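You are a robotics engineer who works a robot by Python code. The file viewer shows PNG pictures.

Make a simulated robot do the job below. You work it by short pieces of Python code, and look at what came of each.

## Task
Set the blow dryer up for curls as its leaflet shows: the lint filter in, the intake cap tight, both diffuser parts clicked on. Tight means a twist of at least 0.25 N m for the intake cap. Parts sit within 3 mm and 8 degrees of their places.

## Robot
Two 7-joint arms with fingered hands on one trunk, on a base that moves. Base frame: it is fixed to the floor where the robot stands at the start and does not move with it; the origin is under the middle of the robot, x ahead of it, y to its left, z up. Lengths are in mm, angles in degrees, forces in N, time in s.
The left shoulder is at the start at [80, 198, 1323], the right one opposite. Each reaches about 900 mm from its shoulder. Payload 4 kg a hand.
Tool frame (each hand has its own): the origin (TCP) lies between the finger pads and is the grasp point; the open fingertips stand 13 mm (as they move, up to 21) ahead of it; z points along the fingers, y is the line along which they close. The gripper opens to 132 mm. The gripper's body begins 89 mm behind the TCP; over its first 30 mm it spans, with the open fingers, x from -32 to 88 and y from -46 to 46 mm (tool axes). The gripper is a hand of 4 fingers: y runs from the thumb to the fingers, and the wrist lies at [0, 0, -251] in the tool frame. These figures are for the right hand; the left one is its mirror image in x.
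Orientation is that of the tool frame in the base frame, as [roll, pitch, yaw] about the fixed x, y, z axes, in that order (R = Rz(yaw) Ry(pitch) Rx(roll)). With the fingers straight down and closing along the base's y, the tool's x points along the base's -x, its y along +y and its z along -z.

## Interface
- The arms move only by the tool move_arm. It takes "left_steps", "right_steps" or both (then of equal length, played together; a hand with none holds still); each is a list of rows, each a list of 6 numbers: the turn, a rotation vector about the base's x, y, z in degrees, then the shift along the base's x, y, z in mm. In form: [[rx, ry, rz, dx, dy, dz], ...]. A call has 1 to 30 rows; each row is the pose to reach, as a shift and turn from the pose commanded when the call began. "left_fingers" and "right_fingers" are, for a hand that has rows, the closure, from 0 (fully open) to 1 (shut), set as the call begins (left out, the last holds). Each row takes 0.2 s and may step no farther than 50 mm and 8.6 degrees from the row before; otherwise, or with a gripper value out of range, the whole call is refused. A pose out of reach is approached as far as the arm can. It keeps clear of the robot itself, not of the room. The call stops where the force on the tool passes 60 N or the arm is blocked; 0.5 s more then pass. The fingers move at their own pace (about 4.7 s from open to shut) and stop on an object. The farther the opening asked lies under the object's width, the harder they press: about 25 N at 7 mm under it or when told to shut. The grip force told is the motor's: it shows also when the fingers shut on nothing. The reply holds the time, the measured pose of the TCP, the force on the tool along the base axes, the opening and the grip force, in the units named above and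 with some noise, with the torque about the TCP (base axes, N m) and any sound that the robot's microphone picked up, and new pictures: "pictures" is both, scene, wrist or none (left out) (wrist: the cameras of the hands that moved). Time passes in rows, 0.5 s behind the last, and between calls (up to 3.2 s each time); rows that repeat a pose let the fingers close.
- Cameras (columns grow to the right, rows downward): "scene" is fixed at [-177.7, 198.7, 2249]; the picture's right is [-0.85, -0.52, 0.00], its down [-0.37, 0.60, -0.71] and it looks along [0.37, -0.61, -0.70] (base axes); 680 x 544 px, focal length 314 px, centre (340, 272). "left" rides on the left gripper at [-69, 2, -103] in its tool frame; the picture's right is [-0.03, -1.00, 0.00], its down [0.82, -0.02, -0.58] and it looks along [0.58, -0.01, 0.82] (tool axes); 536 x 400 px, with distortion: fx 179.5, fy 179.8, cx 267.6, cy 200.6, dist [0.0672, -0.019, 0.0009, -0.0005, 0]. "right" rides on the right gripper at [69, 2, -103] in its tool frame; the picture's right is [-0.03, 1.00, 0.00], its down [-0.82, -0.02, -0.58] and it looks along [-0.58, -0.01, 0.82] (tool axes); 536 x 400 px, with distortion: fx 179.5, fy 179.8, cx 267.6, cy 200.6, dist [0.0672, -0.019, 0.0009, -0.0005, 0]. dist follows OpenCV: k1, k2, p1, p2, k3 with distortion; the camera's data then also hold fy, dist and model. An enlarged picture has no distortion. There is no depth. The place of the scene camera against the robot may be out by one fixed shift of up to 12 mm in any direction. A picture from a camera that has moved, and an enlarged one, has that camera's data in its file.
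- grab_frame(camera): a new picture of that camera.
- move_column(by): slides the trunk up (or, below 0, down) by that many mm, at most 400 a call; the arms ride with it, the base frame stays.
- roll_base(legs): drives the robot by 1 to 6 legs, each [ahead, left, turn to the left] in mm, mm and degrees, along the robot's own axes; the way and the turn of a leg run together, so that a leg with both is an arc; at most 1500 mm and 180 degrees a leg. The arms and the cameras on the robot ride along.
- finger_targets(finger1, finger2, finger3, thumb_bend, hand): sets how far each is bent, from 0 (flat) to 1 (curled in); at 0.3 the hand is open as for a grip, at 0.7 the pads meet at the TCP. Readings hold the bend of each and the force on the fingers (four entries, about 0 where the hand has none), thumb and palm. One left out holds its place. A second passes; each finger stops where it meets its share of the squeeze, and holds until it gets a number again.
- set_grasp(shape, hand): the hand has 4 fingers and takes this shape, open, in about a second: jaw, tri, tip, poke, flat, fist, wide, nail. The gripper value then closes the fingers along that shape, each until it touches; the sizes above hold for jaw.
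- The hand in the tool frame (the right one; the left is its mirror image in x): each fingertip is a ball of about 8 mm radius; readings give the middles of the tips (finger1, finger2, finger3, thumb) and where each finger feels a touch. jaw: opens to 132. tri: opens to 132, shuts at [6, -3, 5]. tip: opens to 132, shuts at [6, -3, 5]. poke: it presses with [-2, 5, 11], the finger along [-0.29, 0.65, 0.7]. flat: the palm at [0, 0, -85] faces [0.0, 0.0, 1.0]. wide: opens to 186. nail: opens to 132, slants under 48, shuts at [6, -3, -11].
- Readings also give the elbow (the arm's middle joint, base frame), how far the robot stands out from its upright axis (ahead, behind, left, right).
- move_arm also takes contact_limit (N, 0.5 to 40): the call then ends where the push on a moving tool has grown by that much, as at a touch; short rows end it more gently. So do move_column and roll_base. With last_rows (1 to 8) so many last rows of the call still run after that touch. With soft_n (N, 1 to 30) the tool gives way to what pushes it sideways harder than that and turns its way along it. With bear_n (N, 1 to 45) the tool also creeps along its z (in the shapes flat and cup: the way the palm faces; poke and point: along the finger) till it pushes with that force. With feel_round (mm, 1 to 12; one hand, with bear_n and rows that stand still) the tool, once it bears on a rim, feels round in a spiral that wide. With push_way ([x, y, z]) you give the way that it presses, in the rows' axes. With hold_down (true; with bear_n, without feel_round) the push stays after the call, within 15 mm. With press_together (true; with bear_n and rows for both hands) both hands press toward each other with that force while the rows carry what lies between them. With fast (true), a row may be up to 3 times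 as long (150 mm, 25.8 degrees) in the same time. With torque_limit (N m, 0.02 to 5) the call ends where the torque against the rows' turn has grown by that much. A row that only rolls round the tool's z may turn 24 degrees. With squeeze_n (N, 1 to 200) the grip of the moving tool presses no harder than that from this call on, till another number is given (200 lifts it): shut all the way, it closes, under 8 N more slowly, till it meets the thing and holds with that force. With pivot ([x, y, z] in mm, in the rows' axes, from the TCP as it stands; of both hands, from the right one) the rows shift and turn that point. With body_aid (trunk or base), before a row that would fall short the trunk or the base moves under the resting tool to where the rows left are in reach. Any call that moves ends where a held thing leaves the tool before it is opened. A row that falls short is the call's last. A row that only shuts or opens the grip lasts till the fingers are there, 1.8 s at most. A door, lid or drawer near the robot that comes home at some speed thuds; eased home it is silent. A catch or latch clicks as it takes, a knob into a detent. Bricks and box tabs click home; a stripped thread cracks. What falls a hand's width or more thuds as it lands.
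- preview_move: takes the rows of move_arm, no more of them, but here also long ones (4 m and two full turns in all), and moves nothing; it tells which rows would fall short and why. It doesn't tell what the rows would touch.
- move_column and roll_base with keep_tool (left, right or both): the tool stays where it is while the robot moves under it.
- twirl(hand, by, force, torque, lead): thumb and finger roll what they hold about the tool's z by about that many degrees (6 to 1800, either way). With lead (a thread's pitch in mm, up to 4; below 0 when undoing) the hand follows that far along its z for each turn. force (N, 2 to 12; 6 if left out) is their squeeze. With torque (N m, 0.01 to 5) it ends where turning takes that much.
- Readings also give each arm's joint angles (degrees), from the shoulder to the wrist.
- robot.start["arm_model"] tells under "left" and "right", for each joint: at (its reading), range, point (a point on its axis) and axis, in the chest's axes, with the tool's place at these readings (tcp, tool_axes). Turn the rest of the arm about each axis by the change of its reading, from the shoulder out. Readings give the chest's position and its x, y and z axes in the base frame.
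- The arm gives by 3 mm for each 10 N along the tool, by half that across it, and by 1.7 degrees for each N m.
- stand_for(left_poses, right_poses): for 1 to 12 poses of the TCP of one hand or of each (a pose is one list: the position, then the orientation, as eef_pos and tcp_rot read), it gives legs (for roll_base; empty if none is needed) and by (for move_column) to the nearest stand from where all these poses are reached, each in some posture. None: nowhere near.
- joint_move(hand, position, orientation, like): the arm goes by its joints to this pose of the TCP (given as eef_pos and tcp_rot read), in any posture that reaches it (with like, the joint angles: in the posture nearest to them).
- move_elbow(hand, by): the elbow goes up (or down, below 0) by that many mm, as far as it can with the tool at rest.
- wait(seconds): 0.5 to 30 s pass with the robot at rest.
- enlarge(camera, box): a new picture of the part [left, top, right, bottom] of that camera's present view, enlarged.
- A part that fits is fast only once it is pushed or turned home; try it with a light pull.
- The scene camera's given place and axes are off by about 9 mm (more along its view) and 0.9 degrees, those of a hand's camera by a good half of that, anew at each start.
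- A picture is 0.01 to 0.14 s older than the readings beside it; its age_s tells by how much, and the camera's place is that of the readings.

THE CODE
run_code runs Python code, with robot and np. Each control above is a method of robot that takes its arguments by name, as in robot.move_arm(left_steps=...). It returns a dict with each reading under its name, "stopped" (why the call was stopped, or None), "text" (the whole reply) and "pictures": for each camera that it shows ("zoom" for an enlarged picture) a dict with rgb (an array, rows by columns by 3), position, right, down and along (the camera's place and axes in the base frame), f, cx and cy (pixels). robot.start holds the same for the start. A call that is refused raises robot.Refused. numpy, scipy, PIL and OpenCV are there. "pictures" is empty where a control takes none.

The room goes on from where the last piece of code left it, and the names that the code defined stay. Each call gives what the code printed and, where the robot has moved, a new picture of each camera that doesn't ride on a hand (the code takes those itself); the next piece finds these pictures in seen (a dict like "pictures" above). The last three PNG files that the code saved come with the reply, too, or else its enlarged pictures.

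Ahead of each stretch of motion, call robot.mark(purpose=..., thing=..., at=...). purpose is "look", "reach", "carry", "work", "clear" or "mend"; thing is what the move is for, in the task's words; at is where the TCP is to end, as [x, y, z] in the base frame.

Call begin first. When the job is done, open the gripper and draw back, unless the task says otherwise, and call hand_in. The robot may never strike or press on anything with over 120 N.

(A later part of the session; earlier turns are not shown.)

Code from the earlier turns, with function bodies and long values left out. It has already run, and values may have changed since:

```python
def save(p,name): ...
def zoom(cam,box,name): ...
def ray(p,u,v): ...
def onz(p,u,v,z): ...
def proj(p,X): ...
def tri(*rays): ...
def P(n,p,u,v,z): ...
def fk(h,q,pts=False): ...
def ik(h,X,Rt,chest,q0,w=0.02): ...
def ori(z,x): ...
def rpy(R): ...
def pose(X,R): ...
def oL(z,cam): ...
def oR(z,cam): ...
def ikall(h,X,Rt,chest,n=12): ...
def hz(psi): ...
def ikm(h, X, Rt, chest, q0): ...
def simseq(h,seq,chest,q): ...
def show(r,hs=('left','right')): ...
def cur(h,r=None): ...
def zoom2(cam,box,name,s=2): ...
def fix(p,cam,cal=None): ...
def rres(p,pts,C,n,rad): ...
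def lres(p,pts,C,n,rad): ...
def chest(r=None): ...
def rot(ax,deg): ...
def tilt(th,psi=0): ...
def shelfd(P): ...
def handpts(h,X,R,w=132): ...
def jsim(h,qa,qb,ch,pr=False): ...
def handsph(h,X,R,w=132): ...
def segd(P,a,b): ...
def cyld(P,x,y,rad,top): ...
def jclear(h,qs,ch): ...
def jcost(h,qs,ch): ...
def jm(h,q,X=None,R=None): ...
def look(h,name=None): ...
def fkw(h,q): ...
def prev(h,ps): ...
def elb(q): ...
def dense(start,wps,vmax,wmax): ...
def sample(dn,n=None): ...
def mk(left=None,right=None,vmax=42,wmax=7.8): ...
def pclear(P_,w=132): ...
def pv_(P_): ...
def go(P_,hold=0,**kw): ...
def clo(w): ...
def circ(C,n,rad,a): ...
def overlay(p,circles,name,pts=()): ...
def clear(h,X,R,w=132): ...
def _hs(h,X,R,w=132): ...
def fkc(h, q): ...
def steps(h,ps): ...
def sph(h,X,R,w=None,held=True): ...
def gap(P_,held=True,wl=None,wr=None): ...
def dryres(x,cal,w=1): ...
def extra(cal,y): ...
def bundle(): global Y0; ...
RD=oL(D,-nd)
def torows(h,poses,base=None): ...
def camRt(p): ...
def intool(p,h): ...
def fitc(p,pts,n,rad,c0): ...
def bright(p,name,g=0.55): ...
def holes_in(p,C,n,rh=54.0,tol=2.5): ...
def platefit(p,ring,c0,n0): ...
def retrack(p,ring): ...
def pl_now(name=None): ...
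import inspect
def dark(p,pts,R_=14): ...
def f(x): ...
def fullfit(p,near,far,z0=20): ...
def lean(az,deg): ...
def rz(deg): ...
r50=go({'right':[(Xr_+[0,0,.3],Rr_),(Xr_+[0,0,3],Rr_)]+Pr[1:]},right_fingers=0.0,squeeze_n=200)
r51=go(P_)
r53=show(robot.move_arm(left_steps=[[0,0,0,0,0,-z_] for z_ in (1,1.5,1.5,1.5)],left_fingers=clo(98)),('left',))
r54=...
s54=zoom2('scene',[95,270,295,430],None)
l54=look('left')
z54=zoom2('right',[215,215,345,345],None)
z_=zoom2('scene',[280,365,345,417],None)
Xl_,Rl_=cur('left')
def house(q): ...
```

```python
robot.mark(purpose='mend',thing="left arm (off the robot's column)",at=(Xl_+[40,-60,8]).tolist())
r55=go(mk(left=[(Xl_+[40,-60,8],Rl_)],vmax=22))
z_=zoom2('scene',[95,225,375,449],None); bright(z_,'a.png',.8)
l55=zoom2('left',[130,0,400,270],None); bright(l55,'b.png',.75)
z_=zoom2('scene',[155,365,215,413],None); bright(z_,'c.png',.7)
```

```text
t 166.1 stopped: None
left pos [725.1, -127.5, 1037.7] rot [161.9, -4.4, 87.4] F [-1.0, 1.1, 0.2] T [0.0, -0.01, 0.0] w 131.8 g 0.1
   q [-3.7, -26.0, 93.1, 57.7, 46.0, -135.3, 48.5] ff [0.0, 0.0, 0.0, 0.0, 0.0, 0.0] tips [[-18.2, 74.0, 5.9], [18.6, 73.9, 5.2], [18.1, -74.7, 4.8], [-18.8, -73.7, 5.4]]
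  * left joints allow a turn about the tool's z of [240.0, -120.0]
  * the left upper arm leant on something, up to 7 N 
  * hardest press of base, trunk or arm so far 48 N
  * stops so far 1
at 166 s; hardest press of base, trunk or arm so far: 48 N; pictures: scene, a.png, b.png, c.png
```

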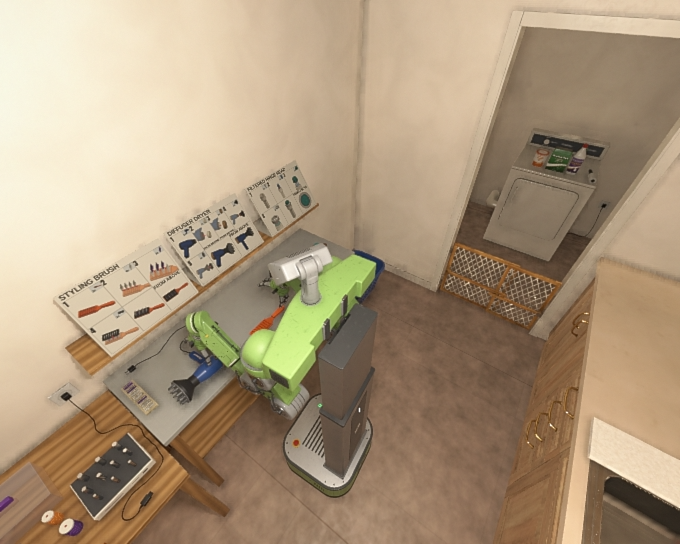

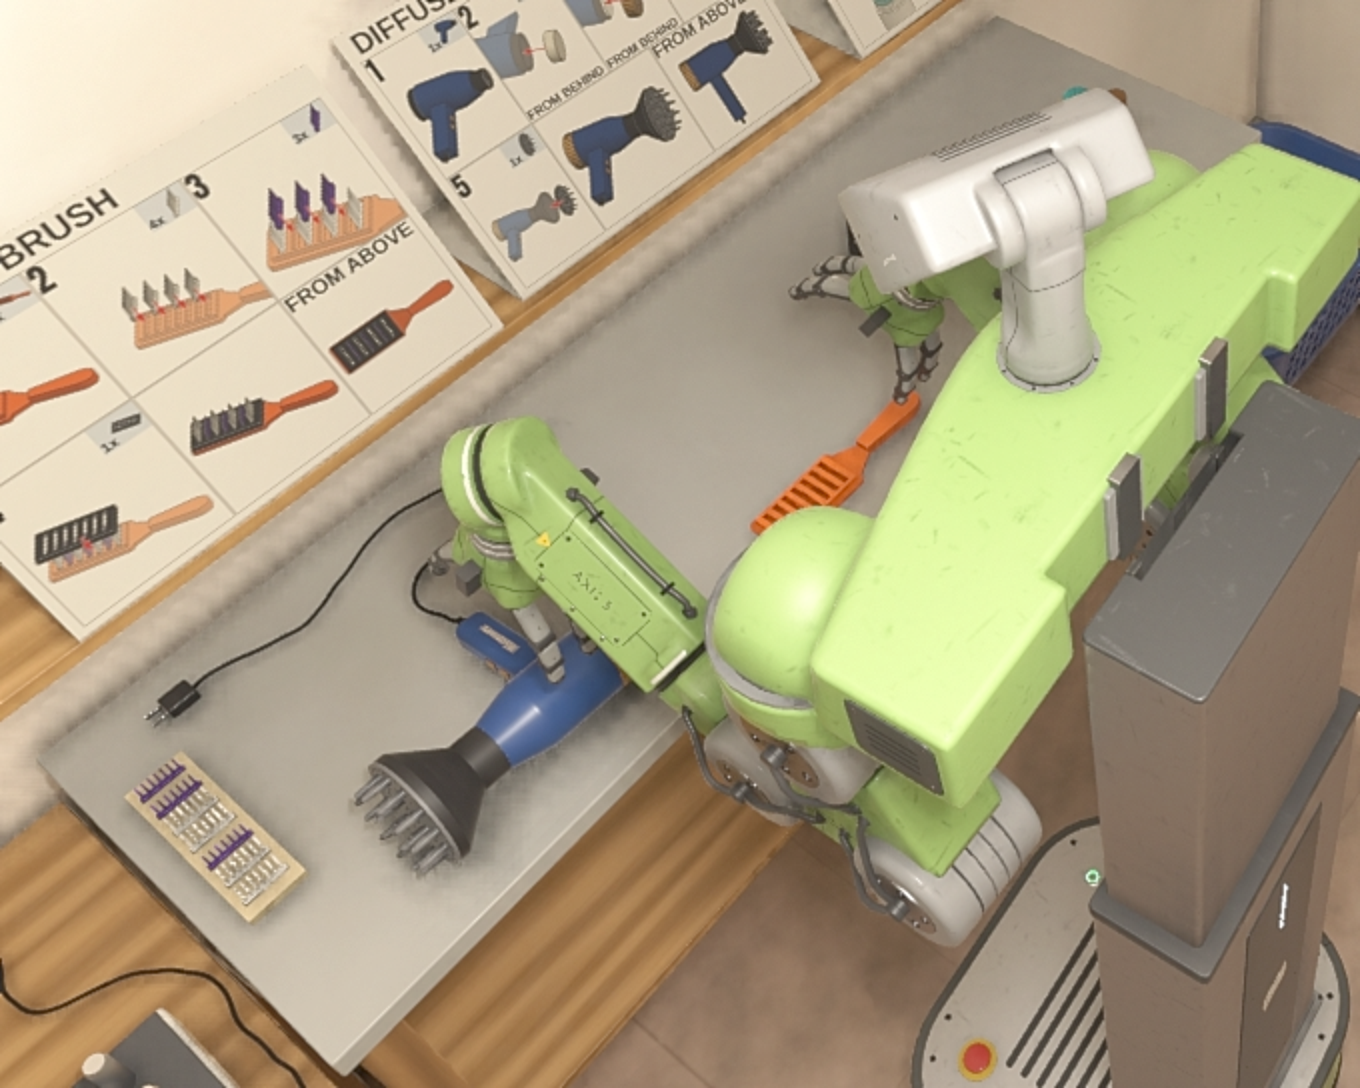

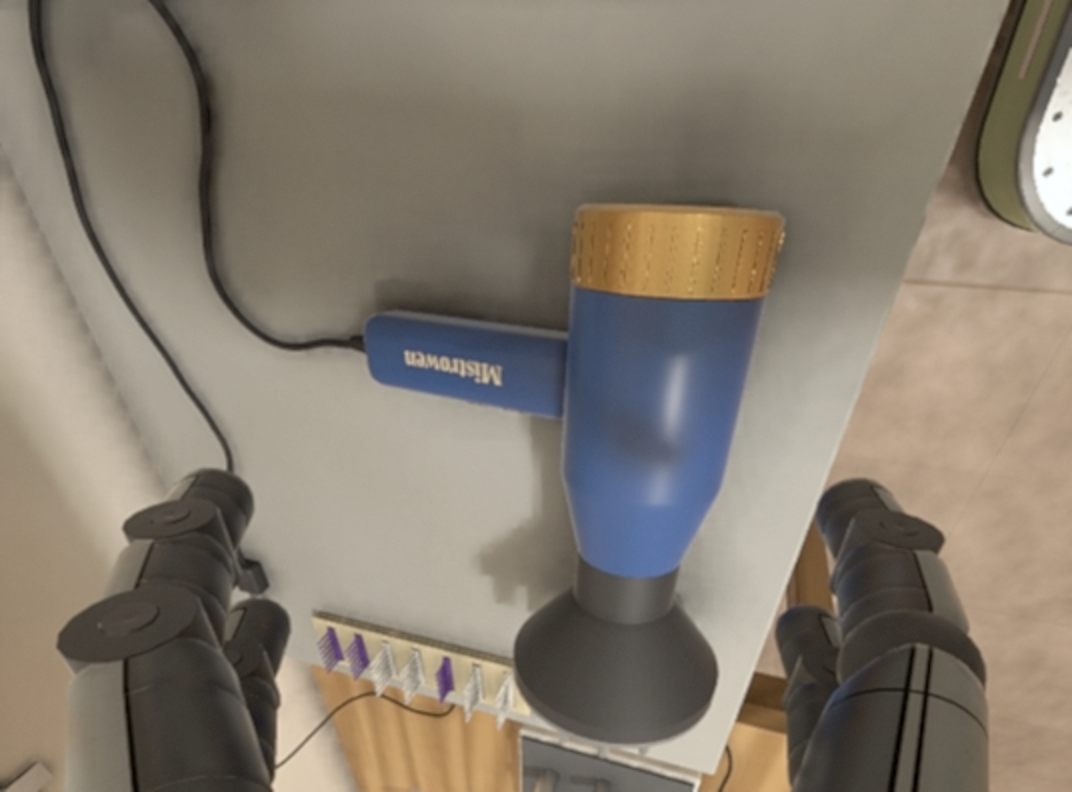

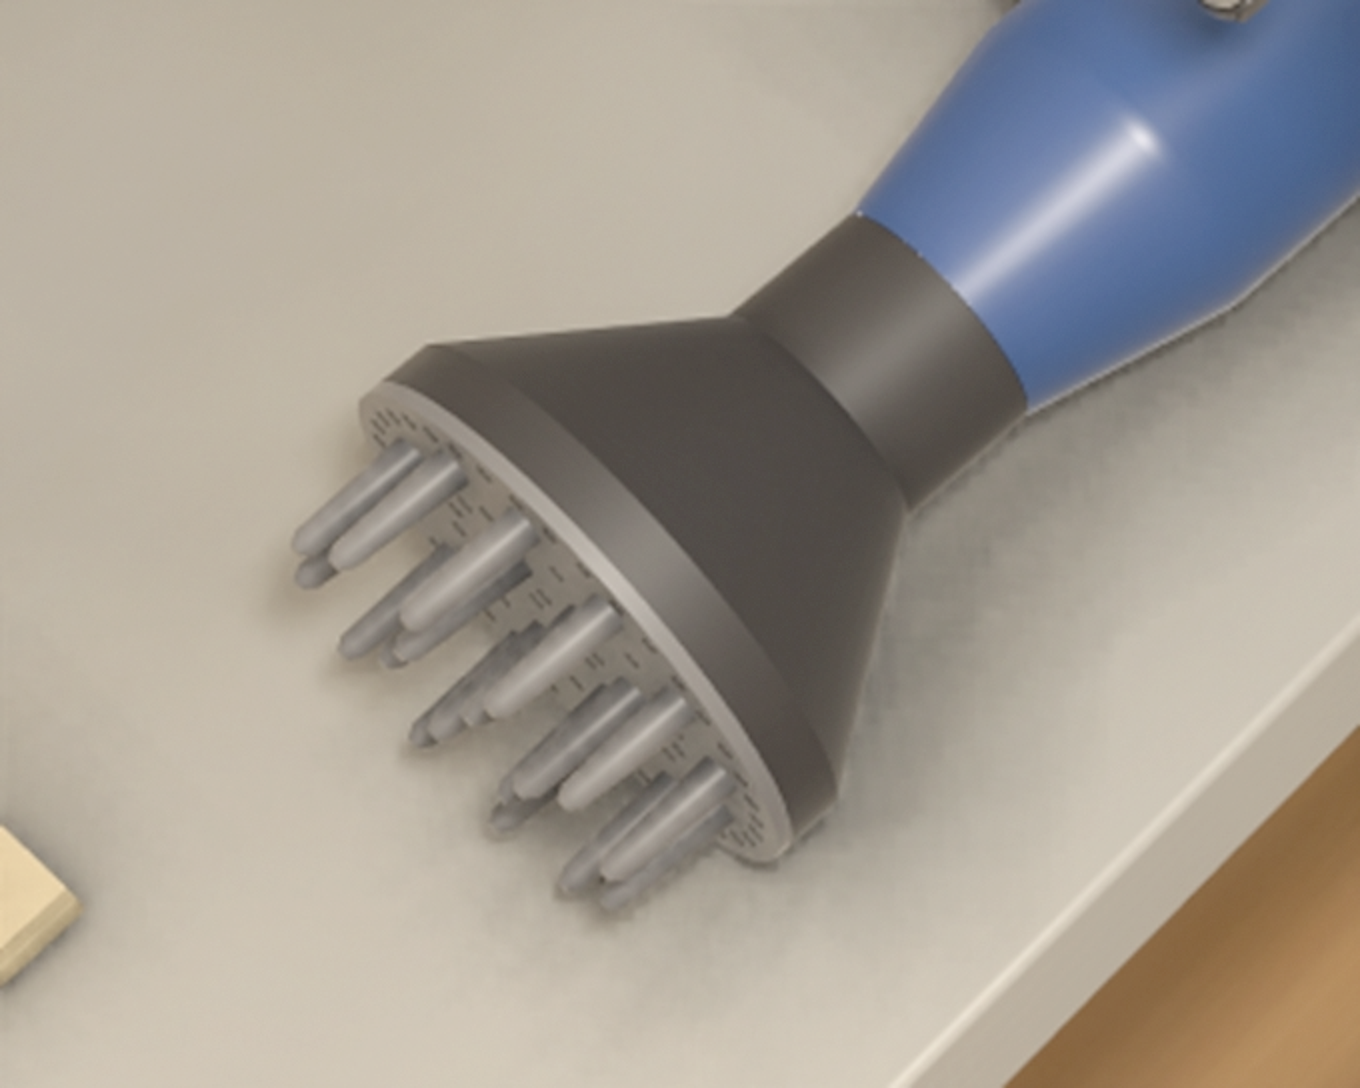

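Request:
hand_in()

```text
Handed in.
```

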